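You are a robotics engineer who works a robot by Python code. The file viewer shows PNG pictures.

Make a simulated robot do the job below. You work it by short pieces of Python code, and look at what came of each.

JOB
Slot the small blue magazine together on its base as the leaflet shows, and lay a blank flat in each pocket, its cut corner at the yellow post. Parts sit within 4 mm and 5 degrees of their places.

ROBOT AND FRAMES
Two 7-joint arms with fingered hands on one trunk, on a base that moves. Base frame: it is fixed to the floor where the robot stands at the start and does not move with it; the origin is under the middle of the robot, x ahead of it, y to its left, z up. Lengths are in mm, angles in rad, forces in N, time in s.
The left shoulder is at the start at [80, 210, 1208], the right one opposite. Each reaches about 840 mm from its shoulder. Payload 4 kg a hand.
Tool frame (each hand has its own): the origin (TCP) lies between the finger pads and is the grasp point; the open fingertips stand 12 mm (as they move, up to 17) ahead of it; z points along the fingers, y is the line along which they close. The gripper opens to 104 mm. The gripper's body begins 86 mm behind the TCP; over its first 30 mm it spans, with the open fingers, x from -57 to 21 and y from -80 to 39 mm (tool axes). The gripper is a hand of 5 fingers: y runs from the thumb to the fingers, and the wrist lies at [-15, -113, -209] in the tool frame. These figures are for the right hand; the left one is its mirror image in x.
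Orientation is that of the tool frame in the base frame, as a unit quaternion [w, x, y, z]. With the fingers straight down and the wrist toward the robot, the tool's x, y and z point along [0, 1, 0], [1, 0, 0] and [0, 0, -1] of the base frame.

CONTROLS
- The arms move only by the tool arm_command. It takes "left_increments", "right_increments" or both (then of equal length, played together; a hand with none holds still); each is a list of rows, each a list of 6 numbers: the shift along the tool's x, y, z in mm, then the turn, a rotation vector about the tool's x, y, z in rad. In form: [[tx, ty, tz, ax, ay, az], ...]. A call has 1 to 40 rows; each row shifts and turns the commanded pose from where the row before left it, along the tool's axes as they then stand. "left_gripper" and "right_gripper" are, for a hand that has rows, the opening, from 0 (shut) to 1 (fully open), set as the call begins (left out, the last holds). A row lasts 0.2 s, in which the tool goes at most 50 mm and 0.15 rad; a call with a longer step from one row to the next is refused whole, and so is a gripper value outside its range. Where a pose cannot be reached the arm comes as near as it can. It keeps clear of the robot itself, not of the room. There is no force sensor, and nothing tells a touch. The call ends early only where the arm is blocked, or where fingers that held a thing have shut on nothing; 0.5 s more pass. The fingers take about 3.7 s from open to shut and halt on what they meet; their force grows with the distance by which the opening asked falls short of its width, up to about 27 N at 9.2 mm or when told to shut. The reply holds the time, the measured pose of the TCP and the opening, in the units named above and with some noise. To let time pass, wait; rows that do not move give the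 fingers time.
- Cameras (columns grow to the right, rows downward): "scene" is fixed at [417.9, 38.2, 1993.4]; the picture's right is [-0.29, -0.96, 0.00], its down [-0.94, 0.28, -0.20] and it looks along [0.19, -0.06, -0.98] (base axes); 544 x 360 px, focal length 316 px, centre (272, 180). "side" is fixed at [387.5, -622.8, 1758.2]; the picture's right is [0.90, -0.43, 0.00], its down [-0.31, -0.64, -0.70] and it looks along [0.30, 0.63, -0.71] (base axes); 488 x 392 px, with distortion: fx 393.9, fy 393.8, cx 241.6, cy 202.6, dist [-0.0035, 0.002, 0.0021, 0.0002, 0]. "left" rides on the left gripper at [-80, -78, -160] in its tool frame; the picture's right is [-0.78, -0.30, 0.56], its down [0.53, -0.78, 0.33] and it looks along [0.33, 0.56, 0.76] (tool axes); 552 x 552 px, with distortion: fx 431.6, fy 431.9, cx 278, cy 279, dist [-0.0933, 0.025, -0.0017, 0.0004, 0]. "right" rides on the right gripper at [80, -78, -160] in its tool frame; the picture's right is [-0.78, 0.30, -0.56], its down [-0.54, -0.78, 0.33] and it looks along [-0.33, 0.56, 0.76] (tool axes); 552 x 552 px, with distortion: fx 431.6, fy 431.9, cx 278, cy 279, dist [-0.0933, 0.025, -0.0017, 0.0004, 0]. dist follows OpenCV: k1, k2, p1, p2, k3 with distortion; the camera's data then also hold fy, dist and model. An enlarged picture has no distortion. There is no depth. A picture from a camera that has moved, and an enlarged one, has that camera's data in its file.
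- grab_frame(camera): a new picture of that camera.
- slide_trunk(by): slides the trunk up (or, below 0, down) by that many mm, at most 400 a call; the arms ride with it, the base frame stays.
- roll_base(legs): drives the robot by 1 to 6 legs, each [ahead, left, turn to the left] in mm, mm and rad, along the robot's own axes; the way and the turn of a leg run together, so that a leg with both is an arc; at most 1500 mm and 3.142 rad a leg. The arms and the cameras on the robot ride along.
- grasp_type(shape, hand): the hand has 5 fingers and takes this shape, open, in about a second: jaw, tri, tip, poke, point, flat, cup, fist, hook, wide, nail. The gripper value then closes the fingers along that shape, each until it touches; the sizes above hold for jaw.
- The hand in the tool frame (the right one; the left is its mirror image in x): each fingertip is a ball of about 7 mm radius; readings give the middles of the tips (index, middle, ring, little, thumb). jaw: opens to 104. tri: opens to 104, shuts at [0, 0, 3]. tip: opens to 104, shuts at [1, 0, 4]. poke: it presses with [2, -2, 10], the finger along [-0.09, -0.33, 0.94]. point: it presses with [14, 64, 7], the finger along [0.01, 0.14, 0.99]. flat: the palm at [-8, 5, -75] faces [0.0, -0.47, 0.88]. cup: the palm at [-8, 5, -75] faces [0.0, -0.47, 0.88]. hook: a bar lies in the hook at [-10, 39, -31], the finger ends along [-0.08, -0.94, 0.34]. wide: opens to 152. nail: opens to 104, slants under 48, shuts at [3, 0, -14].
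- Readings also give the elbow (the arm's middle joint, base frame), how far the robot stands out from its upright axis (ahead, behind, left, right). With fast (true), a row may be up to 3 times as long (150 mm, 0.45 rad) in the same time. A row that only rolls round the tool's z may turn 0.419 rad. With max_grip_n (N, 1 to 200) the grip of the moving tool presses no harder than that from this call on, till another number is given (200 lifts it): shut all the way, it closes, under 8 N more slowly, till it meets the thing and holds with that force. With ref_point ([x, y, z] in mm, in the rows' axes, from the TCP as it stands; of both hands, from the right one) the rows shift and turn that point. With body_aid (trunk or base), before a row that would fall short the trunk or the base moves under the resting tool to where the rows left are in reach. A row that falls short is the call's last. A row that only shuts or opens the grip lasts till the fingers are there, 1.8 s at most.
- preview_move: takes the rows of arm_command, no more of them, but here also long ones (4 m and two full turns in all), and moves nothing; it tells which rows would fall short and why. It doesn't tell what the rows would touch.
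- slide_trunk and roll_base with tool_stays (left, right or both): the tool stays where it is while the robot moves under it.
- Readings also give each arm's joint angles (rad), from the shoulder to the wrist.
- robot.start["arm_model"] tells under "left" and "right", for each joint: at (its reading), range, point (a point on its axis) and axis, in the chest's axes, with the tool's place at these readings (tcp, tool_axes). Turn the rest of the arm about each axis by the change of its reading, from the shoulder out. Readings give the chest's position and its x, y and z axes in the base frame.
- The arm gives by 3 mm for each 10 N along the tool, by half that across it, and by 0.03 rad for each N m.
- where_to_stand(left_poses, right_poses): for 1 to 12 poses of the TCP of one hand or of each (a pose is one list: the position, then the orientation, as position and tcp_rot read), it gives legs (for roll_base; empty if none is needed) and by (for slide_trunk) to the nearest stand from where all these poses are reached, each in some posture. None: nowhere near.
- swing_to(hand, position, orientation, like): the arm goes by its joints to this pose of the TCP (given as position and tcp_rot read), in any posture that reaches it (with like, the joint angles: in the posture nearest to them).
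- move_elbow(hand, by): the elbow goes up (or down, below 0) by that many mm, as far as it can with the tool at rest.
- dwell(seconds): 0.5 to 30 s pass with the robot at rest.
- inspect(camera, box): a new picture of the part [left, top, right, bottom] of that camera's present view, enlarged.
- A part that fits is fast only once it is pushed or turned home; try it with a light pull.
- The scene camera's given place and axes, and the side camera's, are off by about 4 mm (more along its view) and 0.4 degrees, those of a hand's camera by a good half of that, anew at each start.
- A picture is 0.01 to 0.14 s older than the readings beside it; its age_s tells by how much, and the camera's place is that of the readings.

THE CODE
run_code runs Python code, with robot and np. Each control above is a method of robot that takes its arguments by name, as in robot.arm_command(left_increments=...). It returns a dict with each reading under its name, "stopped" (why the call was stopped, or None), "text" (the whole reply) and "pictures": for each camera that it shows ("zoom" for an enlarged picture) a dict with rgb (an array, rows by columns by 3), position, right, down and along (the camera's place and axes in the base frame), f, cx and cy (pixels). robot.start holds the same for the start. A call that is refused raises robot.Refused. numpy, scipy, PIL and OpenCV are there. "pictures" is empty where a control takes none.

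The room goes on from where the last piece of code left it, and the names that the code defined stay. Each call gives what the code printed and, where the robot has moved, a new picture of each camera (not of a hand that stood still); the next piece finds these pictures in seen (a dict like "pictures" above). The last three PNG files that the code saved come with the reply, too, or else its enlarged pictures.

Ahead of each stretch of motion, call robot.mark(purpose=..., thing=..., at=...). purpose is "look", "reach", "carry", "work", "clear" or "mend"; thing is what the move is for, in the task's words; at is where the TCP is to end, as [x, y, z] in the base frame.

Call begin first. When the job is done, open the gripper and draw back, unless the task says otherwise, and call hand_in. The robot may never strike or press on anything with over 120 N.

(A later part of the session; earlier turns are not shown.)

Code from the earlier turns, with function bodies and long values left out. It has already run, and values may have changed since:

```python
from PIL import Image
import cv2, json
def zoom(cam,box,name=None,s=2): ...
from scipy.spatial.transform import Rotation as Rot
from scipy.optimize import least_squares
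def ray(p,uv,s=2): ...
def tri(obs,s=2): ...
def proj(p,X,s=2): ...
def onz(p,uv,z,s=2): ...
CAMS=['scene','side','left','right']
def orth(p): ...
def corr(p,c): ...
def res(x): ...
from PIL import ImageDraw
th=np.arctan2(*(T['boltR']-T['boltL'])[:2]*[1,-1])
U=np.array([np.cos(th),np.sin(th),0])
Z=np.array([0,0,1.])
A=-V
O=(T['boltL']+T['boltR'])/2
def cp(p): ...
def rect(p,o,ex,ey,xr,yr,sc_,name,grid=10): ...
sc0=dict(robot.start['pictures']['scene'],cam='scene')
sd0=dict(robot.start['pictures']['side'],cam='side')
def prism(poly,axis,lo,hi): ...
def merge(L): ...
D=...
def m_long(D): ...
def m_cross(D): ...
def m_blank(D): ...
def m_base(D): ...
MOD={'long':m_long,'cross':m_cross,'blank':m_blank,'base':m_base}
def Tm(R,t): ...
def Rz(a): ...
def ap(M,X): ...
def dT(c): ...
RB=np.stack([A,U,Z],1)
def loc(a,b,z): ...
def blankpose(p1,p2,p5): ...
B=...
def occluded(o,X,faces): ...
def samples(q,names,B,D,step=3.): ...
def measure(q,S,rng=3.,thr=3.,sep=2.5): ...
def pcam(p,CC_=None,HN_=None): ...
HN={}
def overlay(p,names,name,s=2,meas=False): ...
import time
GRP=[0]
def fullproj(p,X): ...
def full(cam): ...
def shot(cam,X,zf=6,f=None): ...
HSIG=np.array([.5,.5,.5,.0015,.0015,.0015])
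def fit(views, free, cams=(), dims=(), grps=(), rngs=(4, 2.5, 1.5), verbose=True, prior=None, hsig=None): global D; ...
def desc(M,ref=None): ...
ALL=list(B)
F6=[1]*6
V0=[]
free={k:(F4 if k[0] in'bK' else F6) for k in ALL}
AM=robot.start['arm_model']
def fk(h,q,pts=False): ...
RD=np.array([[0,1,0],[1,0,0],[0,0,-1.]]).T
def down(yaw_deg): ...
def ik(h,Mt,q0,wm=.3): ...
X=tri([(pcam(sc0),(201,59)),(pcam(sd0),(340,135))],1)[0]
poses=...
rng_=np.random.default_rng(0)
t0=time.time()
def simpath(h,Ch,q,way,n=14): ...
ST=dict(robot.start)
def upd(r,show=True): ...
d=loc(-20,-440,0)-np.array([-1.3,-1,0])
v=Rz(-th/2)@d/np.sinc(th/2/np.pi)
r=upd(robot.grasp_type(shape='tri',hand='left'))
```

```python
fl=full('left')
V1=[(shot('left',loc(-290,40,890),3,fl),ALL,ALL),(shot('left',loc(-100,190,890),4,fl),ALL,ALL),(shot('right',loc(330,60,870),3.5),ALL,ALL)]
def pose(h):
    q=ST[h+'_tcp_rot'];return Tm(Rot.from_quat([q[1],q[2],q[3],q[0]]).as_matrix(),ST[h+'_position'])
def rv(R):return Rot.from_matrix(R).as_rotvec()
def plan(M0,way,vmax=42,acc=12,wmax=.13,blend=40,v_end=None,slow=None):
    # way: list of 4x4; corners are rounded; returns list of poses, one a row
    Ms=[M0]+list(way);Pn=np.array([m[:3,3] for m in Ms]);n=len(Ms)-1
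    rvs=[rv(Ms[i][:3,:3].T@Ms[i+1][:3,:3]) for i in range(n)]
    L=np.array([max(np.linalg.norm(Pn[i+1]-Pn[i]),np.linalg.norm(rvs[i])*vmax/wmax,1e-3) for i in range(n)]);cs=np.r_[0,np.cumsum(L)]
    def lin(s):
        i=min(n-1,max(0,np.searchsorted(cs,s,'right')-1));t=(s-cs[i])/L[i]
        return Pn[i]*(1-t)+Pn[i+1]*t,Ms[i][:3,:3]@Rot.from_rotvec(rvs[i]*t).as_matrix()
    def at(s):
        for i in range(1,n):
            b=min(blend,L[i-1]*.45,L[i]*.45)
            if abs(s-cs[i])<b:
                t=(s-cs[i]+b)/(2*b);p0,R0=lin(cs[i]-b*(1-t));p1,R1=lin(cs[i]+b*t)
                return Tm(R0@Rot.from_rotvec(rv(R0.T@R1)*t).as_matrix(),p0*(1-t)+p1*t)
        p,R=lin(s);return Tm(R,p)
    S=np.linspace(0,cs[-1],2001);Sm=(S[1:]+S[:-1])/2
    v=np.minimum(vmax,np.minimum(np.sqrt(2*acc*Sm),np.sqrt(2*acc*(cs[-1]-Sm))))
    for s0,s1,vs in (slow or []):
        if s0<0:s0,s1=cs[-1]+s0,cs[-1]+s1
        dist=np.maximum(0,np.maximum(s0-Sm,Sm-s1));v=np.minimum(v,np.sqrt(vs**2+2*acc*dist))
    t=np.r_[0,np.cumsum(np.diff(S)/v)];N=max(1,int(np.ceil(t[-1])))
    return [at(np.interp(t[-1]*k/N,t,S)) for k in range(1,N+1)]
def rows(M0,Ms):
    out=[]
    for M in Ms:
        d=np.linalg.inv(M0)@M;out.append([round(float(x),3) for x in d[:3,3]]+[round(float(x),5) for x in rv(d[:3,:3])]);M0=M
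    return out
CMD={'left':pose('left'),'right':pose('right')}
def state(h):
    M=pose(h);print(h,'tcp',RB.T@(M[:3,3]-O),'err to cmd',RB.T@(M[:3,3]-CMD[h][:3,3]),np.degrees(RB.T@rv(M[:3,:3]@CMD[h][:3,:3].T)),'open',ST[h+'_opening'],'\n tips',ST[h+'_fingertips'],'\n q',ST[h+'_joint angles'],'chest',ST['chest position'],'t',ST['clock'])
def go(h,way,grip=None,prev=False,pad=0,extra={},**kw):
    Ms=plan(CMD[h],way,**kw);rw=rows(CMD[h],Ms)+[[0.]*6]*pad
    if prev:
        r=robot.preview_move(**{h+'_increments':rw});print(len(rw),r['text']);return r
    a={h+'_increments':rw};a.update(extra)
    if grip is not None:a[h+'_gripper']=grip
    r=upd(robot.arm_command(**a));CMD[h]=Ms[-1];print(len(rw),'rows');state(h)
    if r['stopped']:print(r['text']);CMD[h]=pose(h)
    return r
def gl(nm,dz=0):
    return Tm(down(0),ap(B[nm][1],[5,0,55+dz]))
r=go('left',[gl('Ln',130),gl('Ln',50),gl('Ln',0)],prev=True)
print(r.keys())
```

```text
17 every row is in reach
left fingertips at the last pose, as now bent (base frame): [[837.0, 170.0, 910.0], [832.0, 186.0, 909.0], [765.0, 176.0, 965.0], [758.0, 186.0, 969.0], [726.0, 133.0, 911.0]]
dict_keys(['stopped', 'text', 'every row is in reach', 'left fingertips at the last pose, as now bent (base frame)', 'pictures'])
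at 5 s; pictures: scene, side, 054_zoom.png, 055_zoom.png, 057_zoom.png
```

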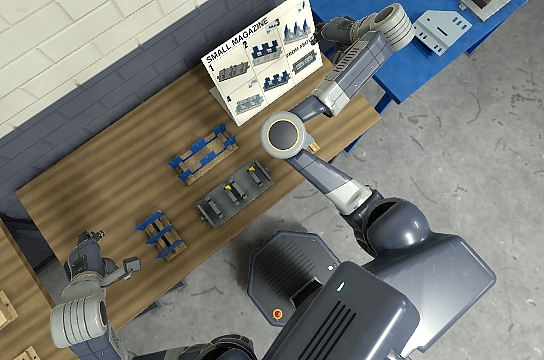

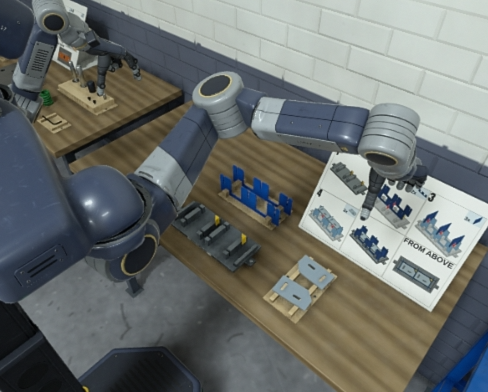

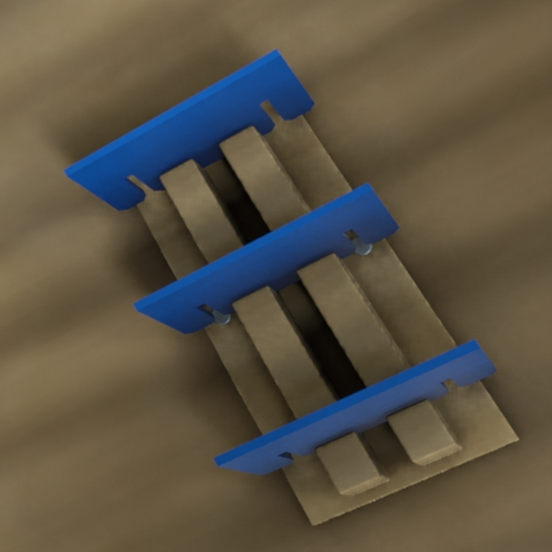

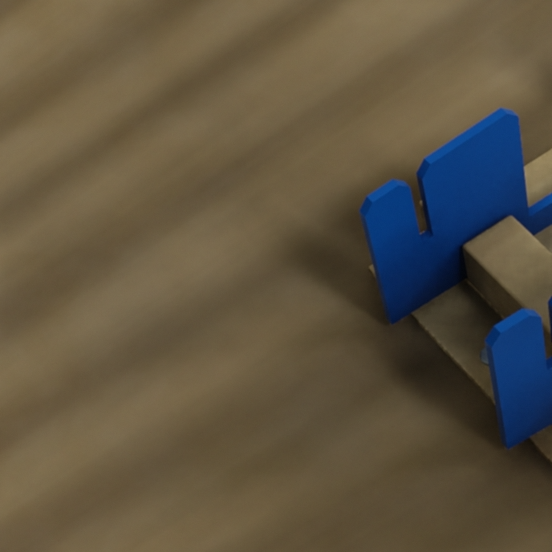

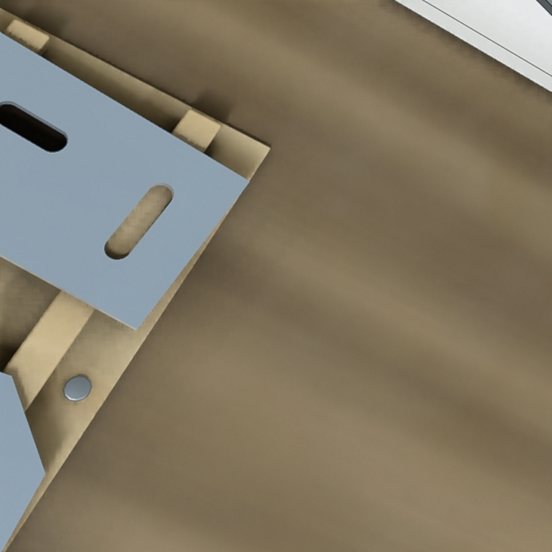

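```python
def mark(p,t,M):robot.mark(purpose=p,thing=t,at=[round(float(v),1) for v in M[:3,3]])
mark('reach','long blue plate',gl('Ln'))
r=go('left',[gl('Ln',120),gl('Ln',45)],grip=.26,blend=60)
fl=full('left')
V2=[(shot('left',X,2.5,fl),ALL,ALL) for X in [loc(70,185,890),loc(-60,170,890),loc(0,10,880),loc(-290,40,890)]]
fit(V0+V1+V2,free,cams=CAMS,grps=list(HN),rngs=(7,4,2,1.5))
overlay(V2[0][0],ALL,'a.png');overlay(V2[1][0],ALL,'b.png')
```

```text
16 rows
left tcp [  4.64 155.34 958.6 ] err to cmd [-0.23 -0.93  1.52] [-0.16  0.03 -0.12] open 26.8 
 tips [[-9.2, 20.6, 3.3], [9.0, 20.2, 3.3], [24.7, -7.0, -55.0], [35.9, -8.0, -61.2], [0.1, -20.5, 3.5]] 
 q [0.106, 1.096, -1.391, 1.183, 0.485, -1.237, 1.147] chest [224.6, -44.3, 1308.7] t 9.3
scene/base n556 0.05; scene/Ln n46 0.07; scene/base n562 0.04; scene/Ln n118 0.09; scene/base n91 0.06; scene/Ln n338 0.10; scene/Lf n313 0.11; scene/base n82 0.05; scene/Ln n296 0.10; scene/Lf n354 0.11; scene/base n44 0.05; scene/C1 n63 0.19; scene/C2 n164 0.16; scene/C3 n161 0.17; scene/base n19 0.04; scene/Kf n79 0.05; scene/Kn n67 0.12; side/base n550 0.07; side/Ln n84 0.13; side/C2 n15 0.08; side/base n604 0.06; side/Ln n109 0.14; side/base n26 0.06; side/Ln n503 0.16; side/Lf n402 0.14; side/base n7 0.10; side/Ln n484 0.13; side/Lf n504 0.18; side/base n44 0.36; side/C1 n222 0.13; side/C2 n219 0.08; side/C3 n219 0.08; side/Kf n227 0.06; side/Kn n188 0.05; left/base n858 0.08; left/Ln n6 0.16; left/base n755 0.10; left/Ln n184 0.14; left/Ln n602 0.17; left/Lf n499 0.21; left/base n113 0.14; left/Ln n801 0.16; left/Lf n612 0.20; left/C1 n411 0.20; left/C2 n380 0.19; left/C3 n93 0.12; left/C1 n175 0.23; left/C2 n387 0.16; left/C3 n358 0.09; right/Kf n319 0.06; right/Kn n258 0.05; left/C1 n198 0.16; left/C2 n206 0.31; left/C3 n236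 0.30; left/Ln n123 0.17; left/Lf n285 0.18; right/Kf n150 0.04; right/Kn n62 0.03; left/Ln n491 0.17; left/Lf n554 0.15; left/Ln n192 0.16; left/Lf n228 0.20; left/Ln n336 0.12; left/Ln n36 0.12
base [  0.61   2.32 864.63] rpy [ 0.    0.   -0.08] sd [1.04 1.09 1.62 0.07]
Ln [  0.82 157.38 857.53] rpy [ 0.04  0.   -0.09] sd [1.05 1.1  1.62 0.03 0.02 0.07]
Lf [  0.92 217.43 857.44] rpy [ 0.04  0.   -0.08] sd [1.07 1.1  1.63 0.04 0.02 0.07]
C1 [-289.44  -17.23  857.53] rpy [ 0.05  0.07 -0.06] sd [1.04 1.06 1.63 0.04 0.07 0.08]
C2 [-289.38   42.85  857.46] rpy [ 0.07  0.06 -0.07] sd [1.04 1.06 1.63 0.04 0.06 0.08]
C3 [-289.29  102.91  857.44] rpy [ 0.09  0.06 -0.06] sd [1.04 1.06 1.63 0.05 0.07 0.08]
Kf [302.31  83.8  872.24] rpy [  0.     0.   175.89] sd [1.05 1.25 1.64 0.11]
Kn [301.84  -3.87 872.22] rpy [0.   0.   4.65] sd [1.04 1.25 1.61 0.11]
scene [ 1.1   1.3  -1.34] [0.54 0.39 0.02]
side [-2.14 -0.79 -1.53] [ 0.13 -0.12 -0.07]
left [-1.59 -2.31  2.96] [ 0.02 -0.07 -0.  ]
right [-0.3   1.05  1.4 ] [ 0.08 -0.06  0.09]
('left', 0) [-0.17 -0.33 -0.27] [-0.07 -0.07  0.04]
('right', 0) [ 0.1   0.08 -0.03] [-0.01  0.02  0.03]
('left', 3) [0.2  0.37 0.54] [ 0.   -0.02 -0.07]
('right', 3) [-0.12 -0.02  0.07] [ 0.02 -0.03 -0.01]
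('left', 4) [-0.13 -0.18 -0.18] [0.08 0.08 0.04]
at 9 s; pictures: scene, left, side, a.png, b.png
```

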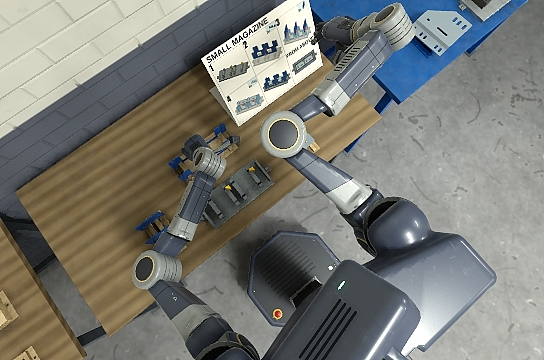

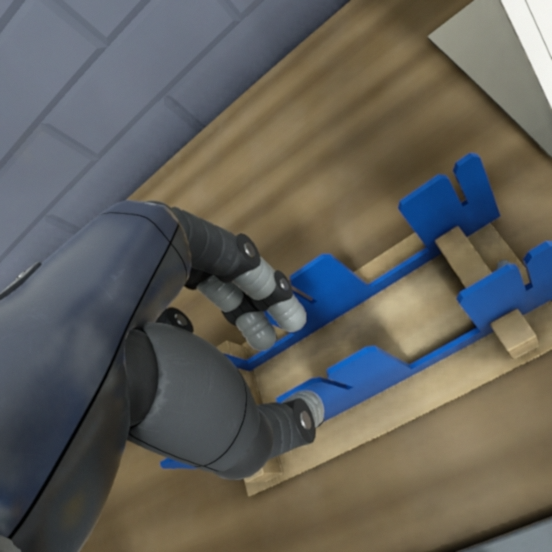

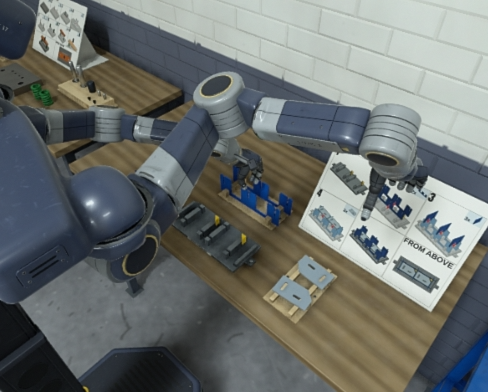

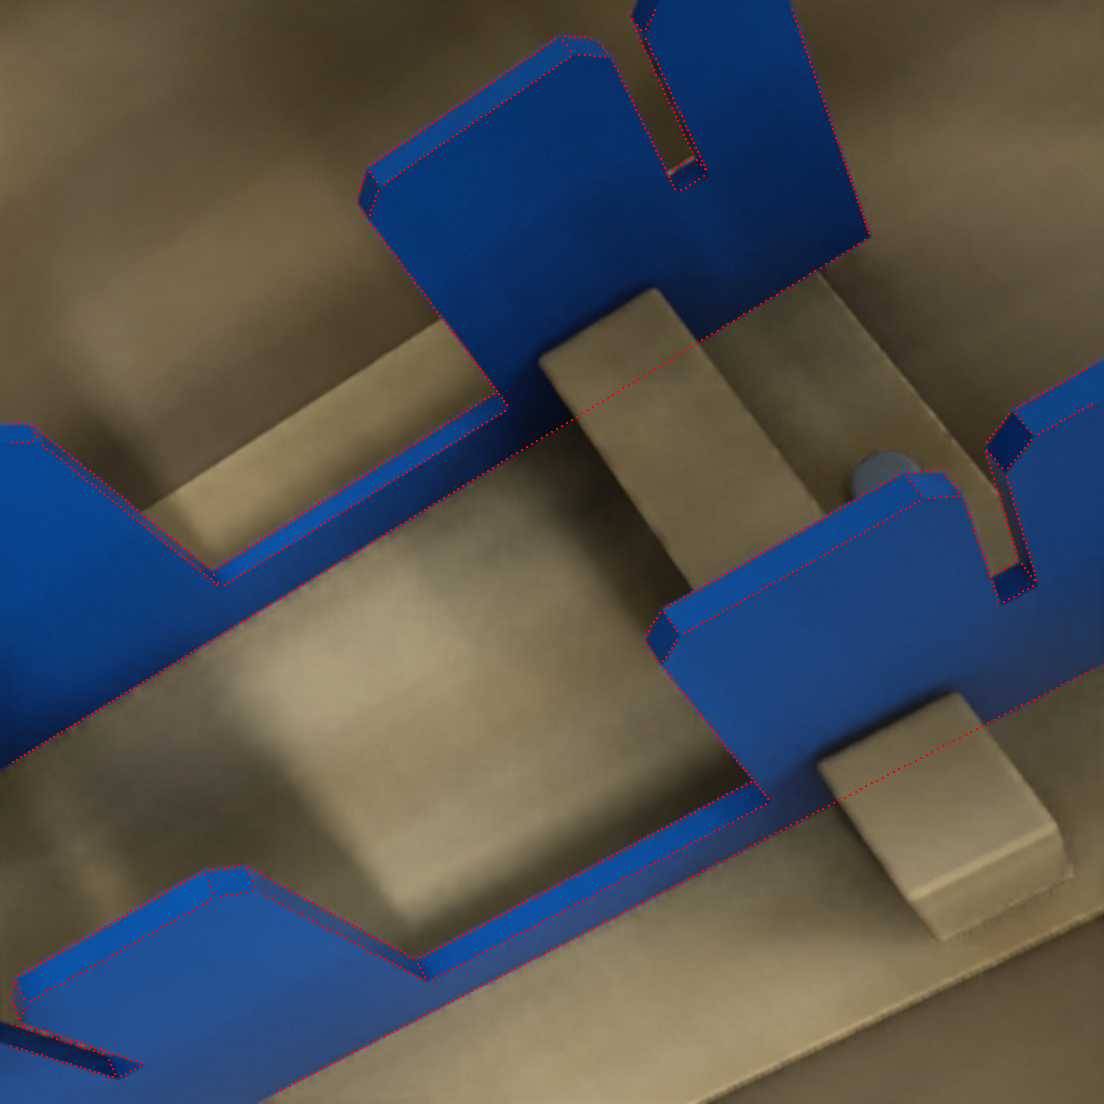

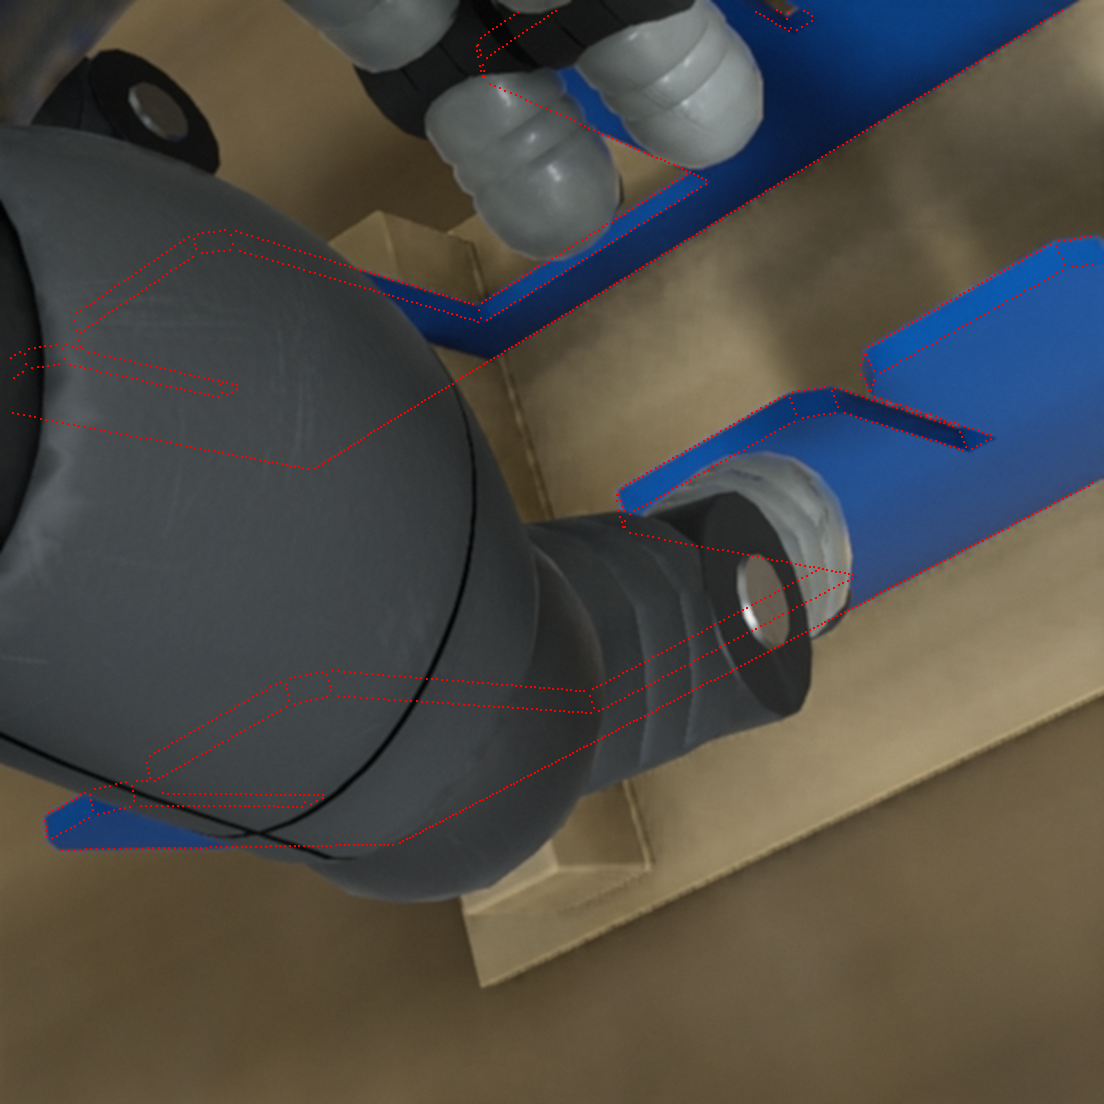

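```python
def tipov(h,p,name,s=2,r=7,crop=None):
    q=pcam(p);X=ap(pose(h),np.array(ST[h+'_fingertips']))
    im=Image.fromarray(p['rgb']);im=im.resize((im.width*s,im.height*s),Image.LANCZOS);d=ImageDraw.Draw(im)
    for x in X[[0,1,4]]:
        dd=x-q['position'];dd/=np.linalg.norm(dd);e1=np.cross(dd,Z);e1/=np.linalg.norm(e1);e2=np.cross(dd,e1)
        for a in np.linspace(0,2*np.pi,40):
            u,v=proj(q,x+r*(np.cos(a)*e1+np.sin(a)*e2),s);d.rectangle([u-1,v-1,u,v],fill=(255,0,0))
    if crop:
        u,v=proj(q,pose(h)[:3,3],s);im=im.crop((int(u-crop),int(v-crop),int(u+crop),int(v+crop)))
    im.save(name)
tipov('left',shot('left',pose('left')[:3,3],3.5,fl),'a.png')
tipov('left',shot('side',pose('left')[:3,3]),'b.png',s=5,crop=450)
```

```text
at 9 s; pictures: a.png, b.png
```

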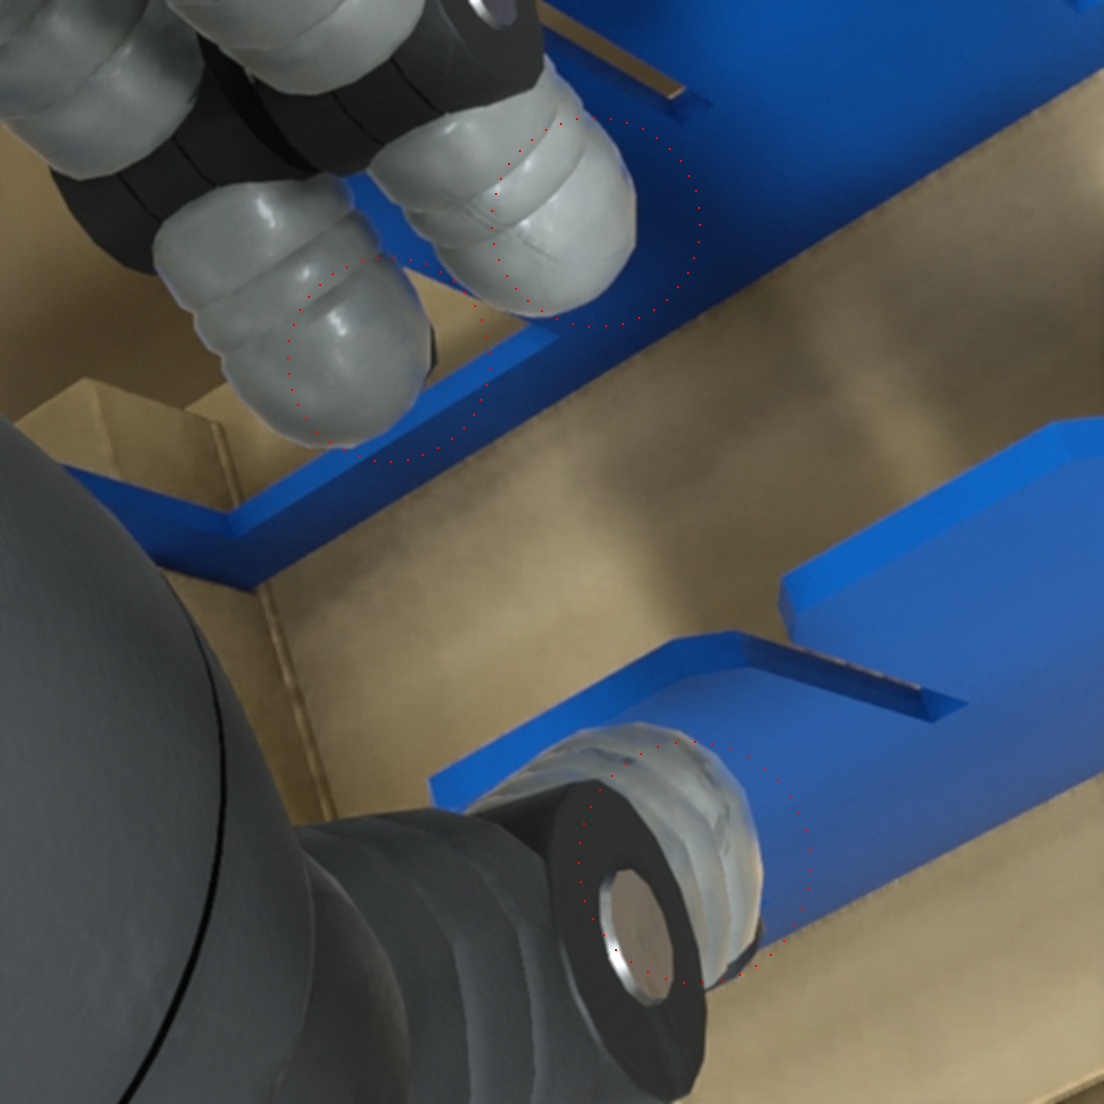

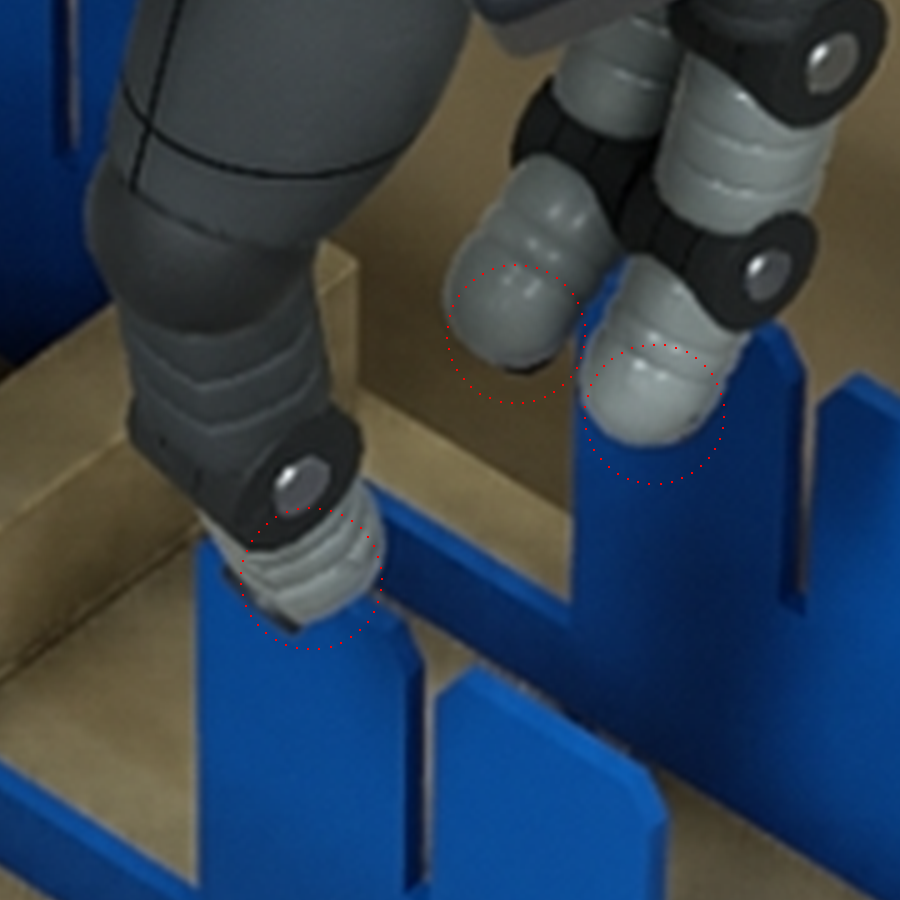

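```python
pL=shot('left',pose('left')[:3,3],3.5,fl);pS=shot('side',pose('left')[:3,3])
u,v=proj(pcam(pS),pose('left')[:3,3],5);c0=np.array([int(u-450),int(v-450)])
Xt=ap(pose('left'),np.array(ST['left_fingertips']))
TIPS=[(pL,Xt[0],np.array([537,213])/2,5.),(pL,Xt[1],np.array([333,348])/2,5.),(pL,Xt[4],np.array([646,852])/2,10.),(pS,Xt[0],(c0+[650,379])/5,1.5),(pS,Xt[1],(c0+[511,301])/5,1.5),(pS,Xt[4],(c0+[311,553])/5,2.5)]
for i,j in((0,3),(1,4),(2,5)):
    X,e=tri([(pcam(pL),TIPS[i][2]),(pcam(pS),TIPS[j][2])],1);print(RB.T@(X-TIPS[i][1]),e)
def tipprior(B2,C2,H2):return np.concatenate([(proj(pcam(p,C2,H2),X,1)-uv)/s for p,X,uv,s in TIPS])
fit(V0+V1+V2,free,cams=CAMS,grps=list(HN),rngs=(2,2,1.5),prior=tipprior)
tipov('left',pL,'a.png',s=1)
```

```text
[-3.22  2.61  1.12] [0.19 0.19]
[-3.58  2.98  0.49] [0.12 0.12]
[-1.87  1.55  1.46] [0.28 0.28]
scene/base n556 0.05; scene/Ln n46 0.07; scene/base n563 0.04; scene/Ln n118 0.09; scene/base n91 0.06; scene/Ln n337 0.09; scene/Lf n313 0.11; scene/base n83 0.05; scene/Ln n296 0.10; scene/Lf n354 0.11; scene/base n44 0.05; scene/C1 n63 0.19; scene/C2 n165 0.16; scene/C3 n161 0.17; scene/base n19 0.05; scene/Kf n79 0.06; scene/Kn n67 0.13; side/base n549 0.07; side/Ln n84 0.13; side/C2 n15 0.08; side/base n604 0.06; side/Ln n109 0.14; side/base n26 0.06; side/Ln n503 0.16; side/Lf n402 0.14; side/base n7 0.09; side/Ln n484 0.13; side/Lf n504 0.18; side/base n44 0.36; side/C1 n221 0.13; side/C2 n219 0.08; side/C3 n219 0.08; side/Kf n228 0.07; side/Kn n188 0.05; left/base n858 0.09; left/Ln n6 0.16; left/base n755 0.10; left/Ln n184 0.14; left/Ln n602 0.17; left/Lf n499 0.21; left/base n113 0.14; left/Ln n801 0.16; left/Lf n612 0.20; left/C1 n411 0.20; left/C2 n380 0.20; left/C3 n93 0.12; left/C1 n175 0.23; left/C2 n387 0.16; left/C3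 n358 0.09; right/Kf n318 0.06; right/Kn n257 0.06; left/C1 n198 0.16; left/C2 n207 0.31; left/C3 n236 0.30; left/Ln n123 0.17; left/Lf n285 0.18; right/Kf n149 0.07; right/Kn n62 0.03; left/Ln n491 0.17; left/Lf n553 0.15; left/Ln n192 0.16; left/Lf n228 0.19; left/Ln n336 0.12; left/Ln n36 0.12
base [  2.26   1.31 861.7 ] rpy [ 0.    0.   -0.12] sd [0.59 0.68 0.98 0.07]
Ln [  2.56 156.37 854.58] rpy [ 0.03 -0.   -0.12] sd [0.6  0.68 0.98 0.03 0.02 0.07]
Lf [  2.69 216.42 854.49] rpy [ 0.03 -0.   -0.11] sd [0.62 0.68 0.98 0.04 0.02 0.07]
C1 [-287.8   -18.08  854.59] rpy [ 0.04  0.07 -0.09] sd [0.59 0.68 1.   0.04 0.07 0.08]
C2 [-287.71   42.01  854.51] rpy [ 0.07  0.06 -0.1 ] sd [0.59 0.68 0.99 0.04 0.06 0.08]
C3 [-287.58  102.06  854.49] rpy [ 0.08  0.06 -0.09] sd [0.59 0.68 0.99 0.05 0.07 0.08]
Kf [304.01  82.63 869.29] rpy [  0.     0.   175.86] sd [0.63 0.83 1.01 0.1 ]
Kn [303.5   -5.08 869.35] rpy [0.   0.   4.62] sd [0.55 0.88 1.   0.11]
scene [2.72 1.65 1.53] [0.54 0.4  0.05]
side [-2.02  2.48 -0.8 ] [ 0.13 -0.1  -0.04]
left [ 1.46 -1.73  4.25] [ 0.03 -0.06  0.03]
right [-0.7   2.97  3.3 ] [ 0.   -0.05  0.09]
('left', 0) [-0.2  -0.68 -0.02] [-0.07 -0.07  0.03]
('right', 0) [ 0.16  0.14 -0.03] [-0.01  0.04  0.04]
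('left', 3) [0.22 0.48 0.5 ] [-0.   -0.02 -0.07]
('right', 3) [-0.2   0.05  0.12] [ 0.01 -0.05 -0.03]
('left', 4) [ 0.07  0.09 -0.36] [0.08 0.08 0.04]
at 9 s; pictures: a.png
```

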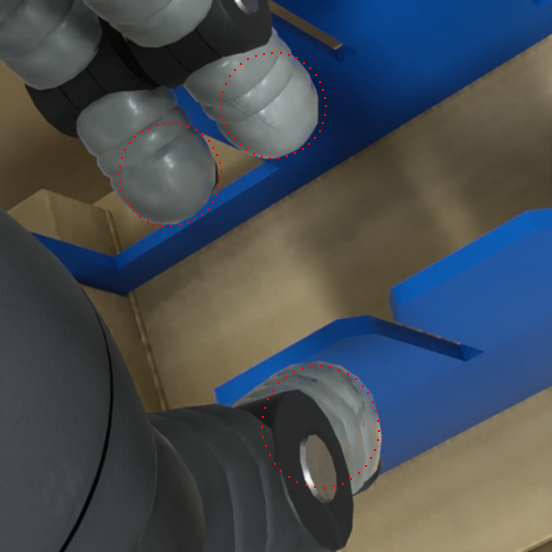

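```python
def gl(nm,dz=0):return Tm(down(-.1),ap(B[nm][1],[0,0,55+dz]))
M=gl('Ln');mark('reach','long blue plate',M)
M[:3,3]-=pose('left')[:3,3]-CMD['left'][:3,3]
r=go('left',[M],vmax=20,acc=8)
def grip(h,g,n=1,**kw):
    r=upd(robot.arm_command(**{h+'_increments':[[0.]*6]*n,h+'_gripper':g},**kw));state(h);return r
r=grip('left',0.)
def look(h,names,pts,zf=2.5,fixed=(),pres=None):
    f=full(h);pres=ALL if pres is None else pres
    return [(shot(h,X,zf,f),names,pres) for X in pts]+[(shot(c,X),names,pres) for c,X in fixed]
Vv=look('left',['Ln','Lf'],[loc(90,175,890),loc(0,160,880)],fixed=[('side',loc(0,185,890)),('scene',loc(0,185,890))])
fit(Vv,{'Ln':F6},grps=[('left',GRP[0])],rngs=(8,4,2,1.5),hsig=HSIG*2)
print('in hand',desc(B['Ln'][1],pose('left')))
overlay(Vv[1][0],['Ln','Lf'],'a.png')
```

```text
5 rows
left tcp [  1.89 155.48 908.9 ] err to cmd [-0.9  -1.78  0.85] [-0.25 -0.03 -0.02] open 26.8 
 tips [[-9.2, 20.6, 3.3], [9.0, 20.2, 3.3], [24.7, -7.0, -55.0], [35.9, -8.0, -61.2], [0.1, -20.5, 3.5]] 
 q [0.089, 1.03, -1.438, 1.089, 0.435, -1.124, 1.18] chest [224.5, -44.3, 1308.3] t 10.6
left tcp [  2.28 155.65 909.2 ] err to cmd [-0.51 -1.62  1.15] [-0.1  -0.06 -0.02] open 0.0 
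 tips [[-7.1, 5.4, 3.7], [10.7, 4.5, 3.1], [24.9, -6.9, -61.1], [35.4, -7.9, -67.4], [0.1, -6.5, 3.1]] 
 q [0.091, 1.03, -1.438, 1.091, 0.433, -1.122, 1.182] chest [224.7, -44.4, 1308.3] t 12.7
left/Ln n592 0.20; left/Lf n463 0.13; left/Ln n393 0.12; left/Lf n105 0.11; side/Ln n494 0.10; side/Lf n343 0.24; scene/Ln n153 0.16; scene/Lf n224 0.12
Ln [  2.16 155.45 854.45] rpy [-0.32  0.   -0.15] sd [0.04 0.05 0.08 0.04 0.04 0.02]
('left', 6) [-0.6   0.17 -0.14] [ 0.15  0.1  -0.05]
in hand [ 0.18 -0.11 54.75] rpy [ 179.77   -0.06 -179.97]
at 13 s; pictures: scene, left, side, a.png
```

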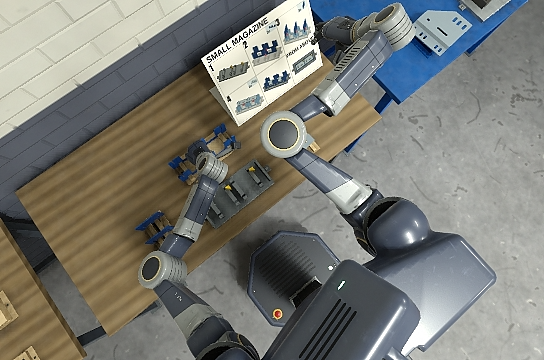

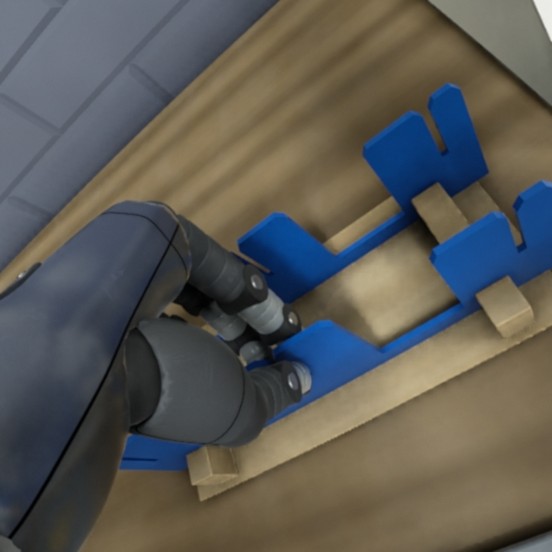

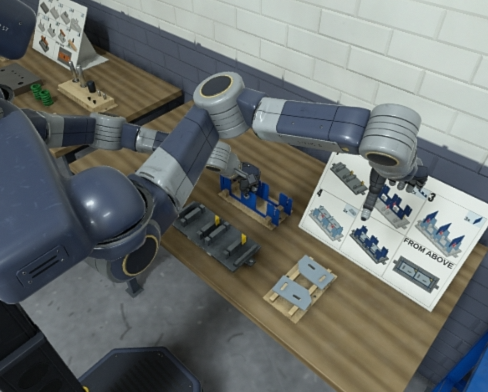

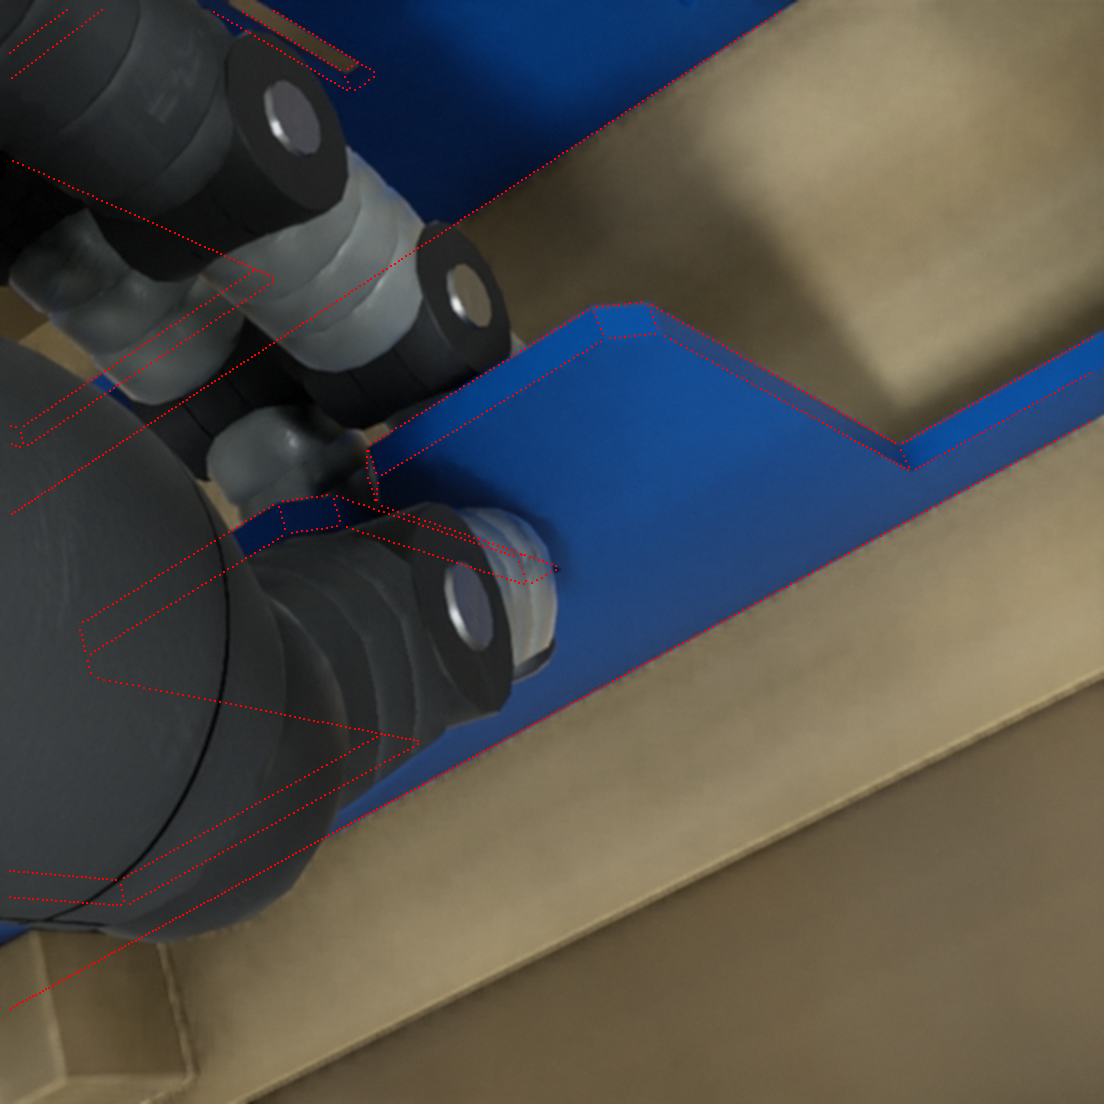

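```python
G=np.linalg.inv(pose('left'))@B['Ln'][1]
def up(M,dz):M=M.copy();M[2,3]+=dz;return M
def seat(a,b,z,yaw=0):return B['base'][1]@Tm(Rz(np.radians(yaw)),[a,b,z])
def cmd_for(h,nm,Mt):  # commanded pose that takes the held part to Mt
    dM=Mt@np.linalg.inv(B[nm][1]);Pm=pose(h);Pn=dM@Pm
    return Tm(dM[:3,:3]@CMD[h][:3,:3],CMD[h][:3,3]+Pn[:3,3]-Pm[:3,3])
mark('carry','long blue plate',cmd_for('left','Ln',seat(0,31,0)))
Mh=cmd_for('left','Ln',seat(0,31,51))
r=go('left',[up(CMD['left'],72),up(Mh,10),Mh],vmax=30,acc=8,blend=30,slow=[(0,28,12)])
B['Ln'][1]=pose('left')@G
Vv=look('left',['Ln','base'],[ap(B['base'][1],[85,15,50]),ap(B['base'][1],[0,0,30])],fixed=[('side',loc(0,20,910)),('scene',loc(0,20,910))])
fit(Vv,{'Ln':F6},grps=[('left',GRP[0])],rngs=(14,8,4,2,1.5),hsig=HSIG*2)
print('in hand',desc(B['Ln'][1],pose('left')));print('to seat',desc(B['Ln'][1],seat(0,31,0)))
overlay(Vv[0][0],['Ln','base'],'a.png');overlay(Vv[2][0],['Ln','base'],'b.png')
```

```text
12 rows
left tcp [  2.    31.29 966.4 ] err to cmd [-0.95 -2.53  0.1 ] [-0.48  0.03  0.11] open 0.0 
 tips [[-8.8, 3.7, 4.1], [5.8, 4.8, 3.0], [24.8, -4.6, -65.5], [37.0, -6.1, -70.2], [0.1, -6.5, 3.1]] 
 q [0.236, 0.991, -1.534, 1.662, 0.36, -1.527, 1.379] chest [224.5, -44.3, 1308.2] t 15.6
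left/Ln n125 0.78; left/base n442 0.08; left/Ln n87 0.82; left/base n696 0.13; side/Ln n248 0.72; side/base n563 0.08; scene/Ln n154 0.61; scene/base n251 0.08
Ln [  4.04  31.12 913.14] rpy [-1.09 -0.45 -2.91] sd [0.07 0.05 0.11 0.06 0.07 0.03]
('left', 7) [ 0.45  0.71 -0.5 ] [ 0.09 -0.17 -0.09]
in hand [-2.07 -0.02 53.26] rpy [ 179.07    0.47 -177.05]
to seat [ 1.72 -1.19 51.44] rpy [-1.09 -0.45 -2.79]
at 16 s; pictures: scene, left, side, a.png, b.png
```

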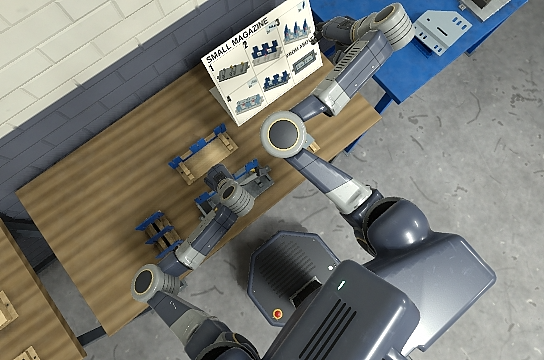

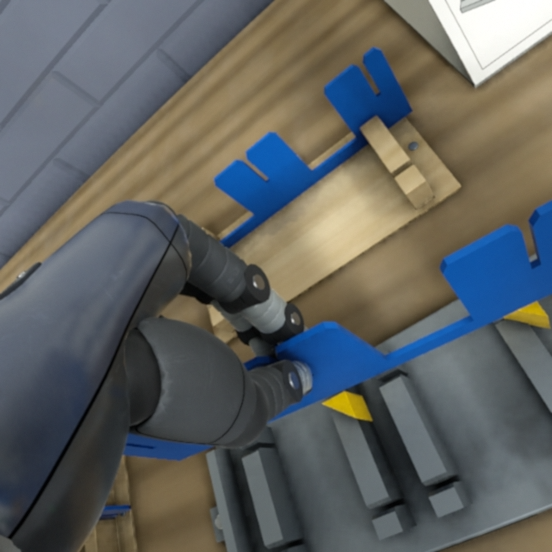

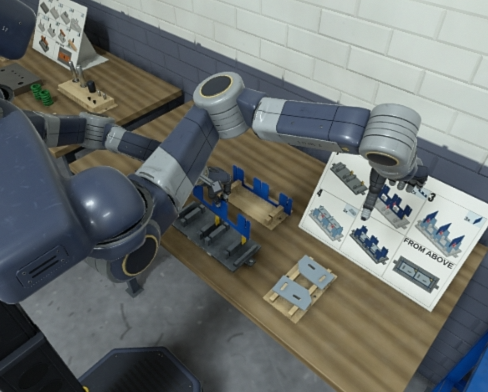

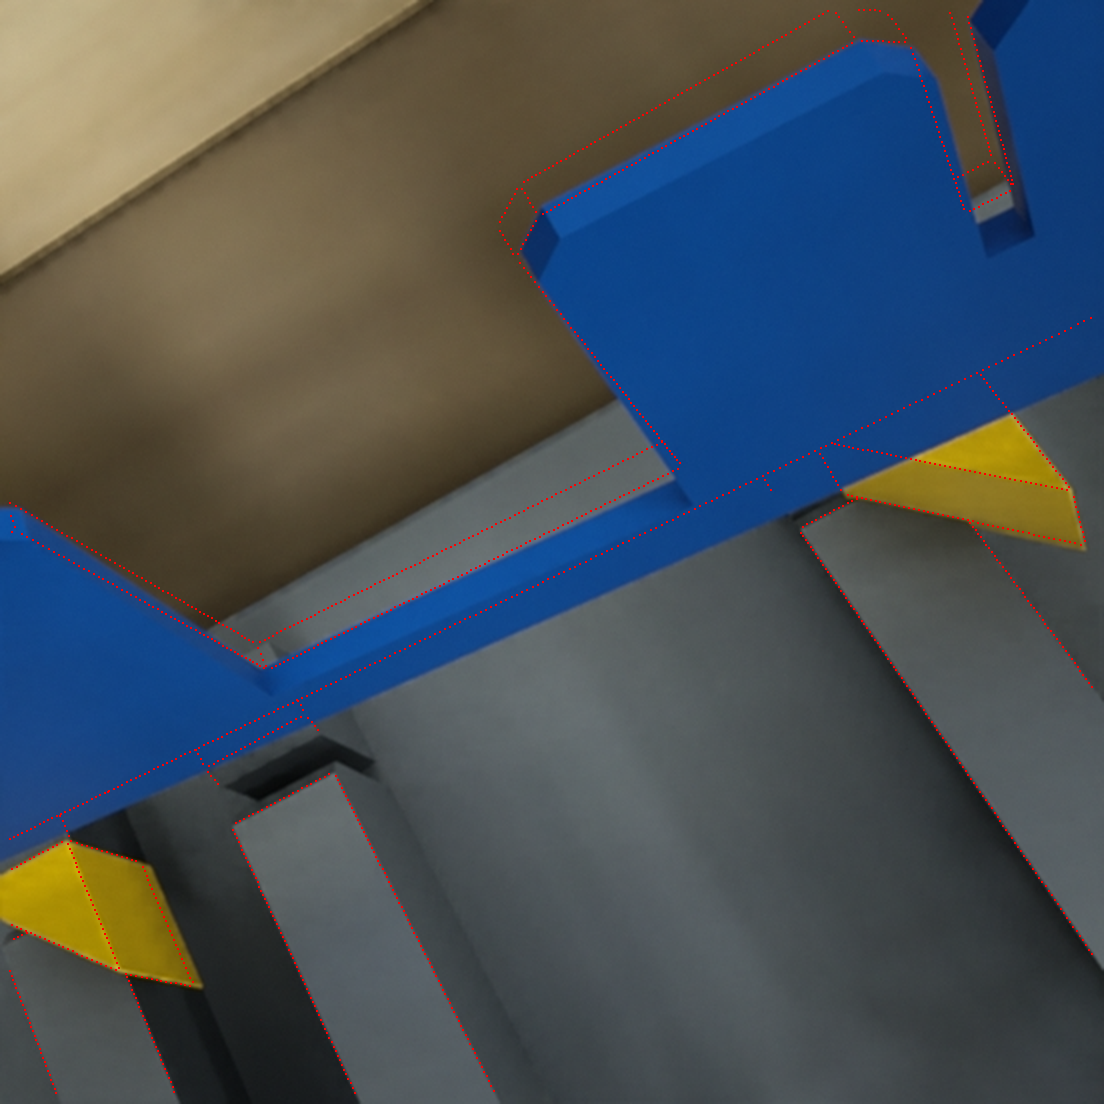

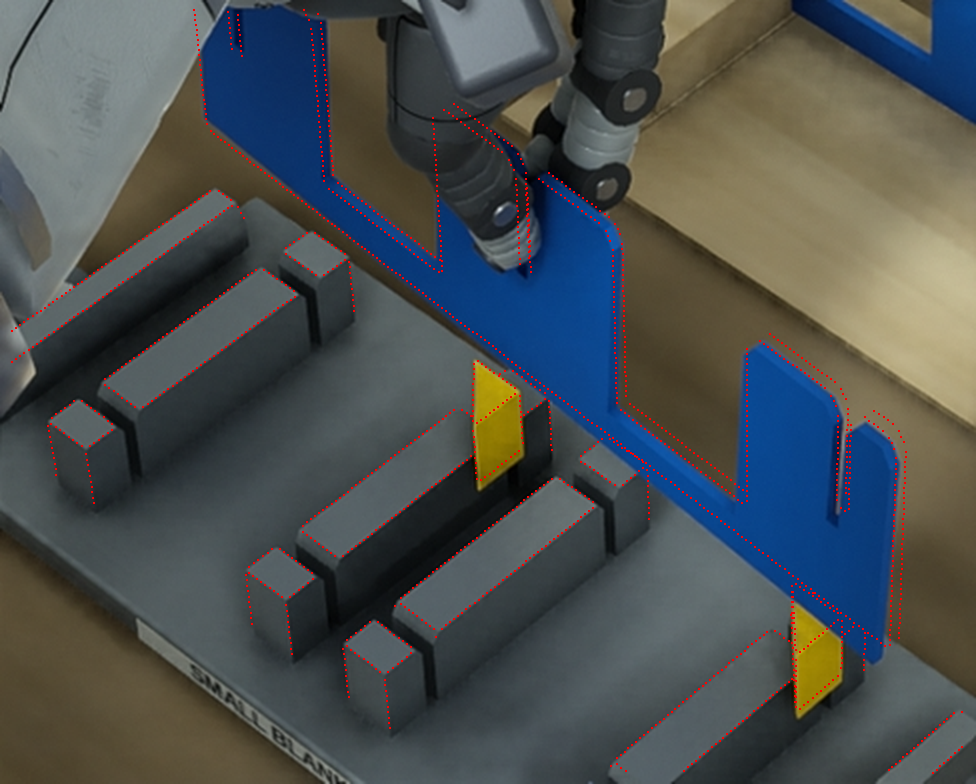

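```python
from scipy.optimize import minimize
def coarse(Vv,nm,others=None):
    data=[];Fm=MOD[B[nm][0]](D)[0];n=len(Fm[0]);Vx=np.concatenate(Fm[:2])
    def draw(mask,q,M,Vx,n):
        uv=np.round((proj(q,ap(M,Vx),1)-.5)*16).astype(np.int32)
        for w in(0,.33,.67,1):cv2.fillPoly(mask,[np.round(uv[:n]*w+uv[n:]*(1-w)).astype(np.int32)],1,shift=4)
    for p,_,_ in Vv:
        q=pcam(p);im=p['rgb'].astype(float);bl=(im[...,2]-im[...,0])/(im[...,2]+im[...,0]+10)>.3
        m=np.zeros(bl.shape,np.uint8)
        for k in ALL:
            if k!=nm and k[0] in'LC':
                F=MOD[B[k][0]](D)[0];X=np.concatenate(F[:2])
                if ((ap(B[k][1],X)-q['position'])@q['along']).min()>40:draw(m,q,B[k][1],X,len(F[0]))
        w=np.where(bl,-1.,1.)*((m==0)|~bl);dist=np.linalg.norm(B[nm][1][:3,3]-q['position'])
        data.append((q,(w*(dist/q['f'])**1.5).astype(np.float32)))
    M0=B[nm][1]@Tm(np.eye(3),[0,0,50]);back=Tm(np.eye(3),[0,0,-50]);s6=np.array([1,1,1,.025,.015,.015])
    def cost(x):
        M=M0@dT(x*s6)@back;c=0
        for q,w in data:
            m=np.zeros(w.shape,np.uint8);draw(m,q,M,Vx,n);c+=cv2.mean(w,m)[0]*cv2.countNonZero(m)
        return c
    x=np.zeros(6)
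    for st in(3,2,1):x=minimize(cost,x,method='Nelder-Mead',options=dict(initial_simplex=np.vstack([x,x+st*np.eye(6)*(-1)**st]),xatol=.05,fatol=.5,maxfev=500)).x
    B[nm][1]=M0@dT(x*s6)@back
t0=time.time();coarse(Vv,'Ln');print(time.time()-t0,desc(B['Ln'][1],seat(0,31,0)))
fit(Vv,{'Ln':F6},grps=[('left',GRP[0])],rngs=(4,2,1.5),hsig=HSIG*2)
print('in hand',desc(B['Ln'][1],pose('left')));print('to seat',desc(B['Ln'][1],seat(0,31,0)))
overlay(Vv[0][0],['Ln','base'],'a.png',s=1);overlay(Vv[2][0],['Ln','base'],'b.png')
```

```text
0.4334757328033447 [ 0.5  -2.93 51.13] rpy [-2.58  0.82 -3.95]
left/Ln n612 0.17; left/base n447 0.08; left/Ln n368 0.11; left/base n697 0.12; side/Ln n483 0.08; side/base n554 0.08; scene/Ln n232 0.09; scene/base n246 0.08
Ln [  2.71  29.19 913.07] rpy [-2.89  0.84 -4.02] sd [0.04 0.03 0.07 0.03 0.04 0.02]
('left', 7) [ 0.19  0.73 -0.48] [ 0.09 -0.12 -0.11]
in hand [-0.74 -1.95 53.33] rpy [ 177.27   -0.82 -175.94]
to seat [ 0.4  -3.12 51.38] rpy [-2.89  0.84 -3.91]
at 16 s; pictures: a.png, b.png
```

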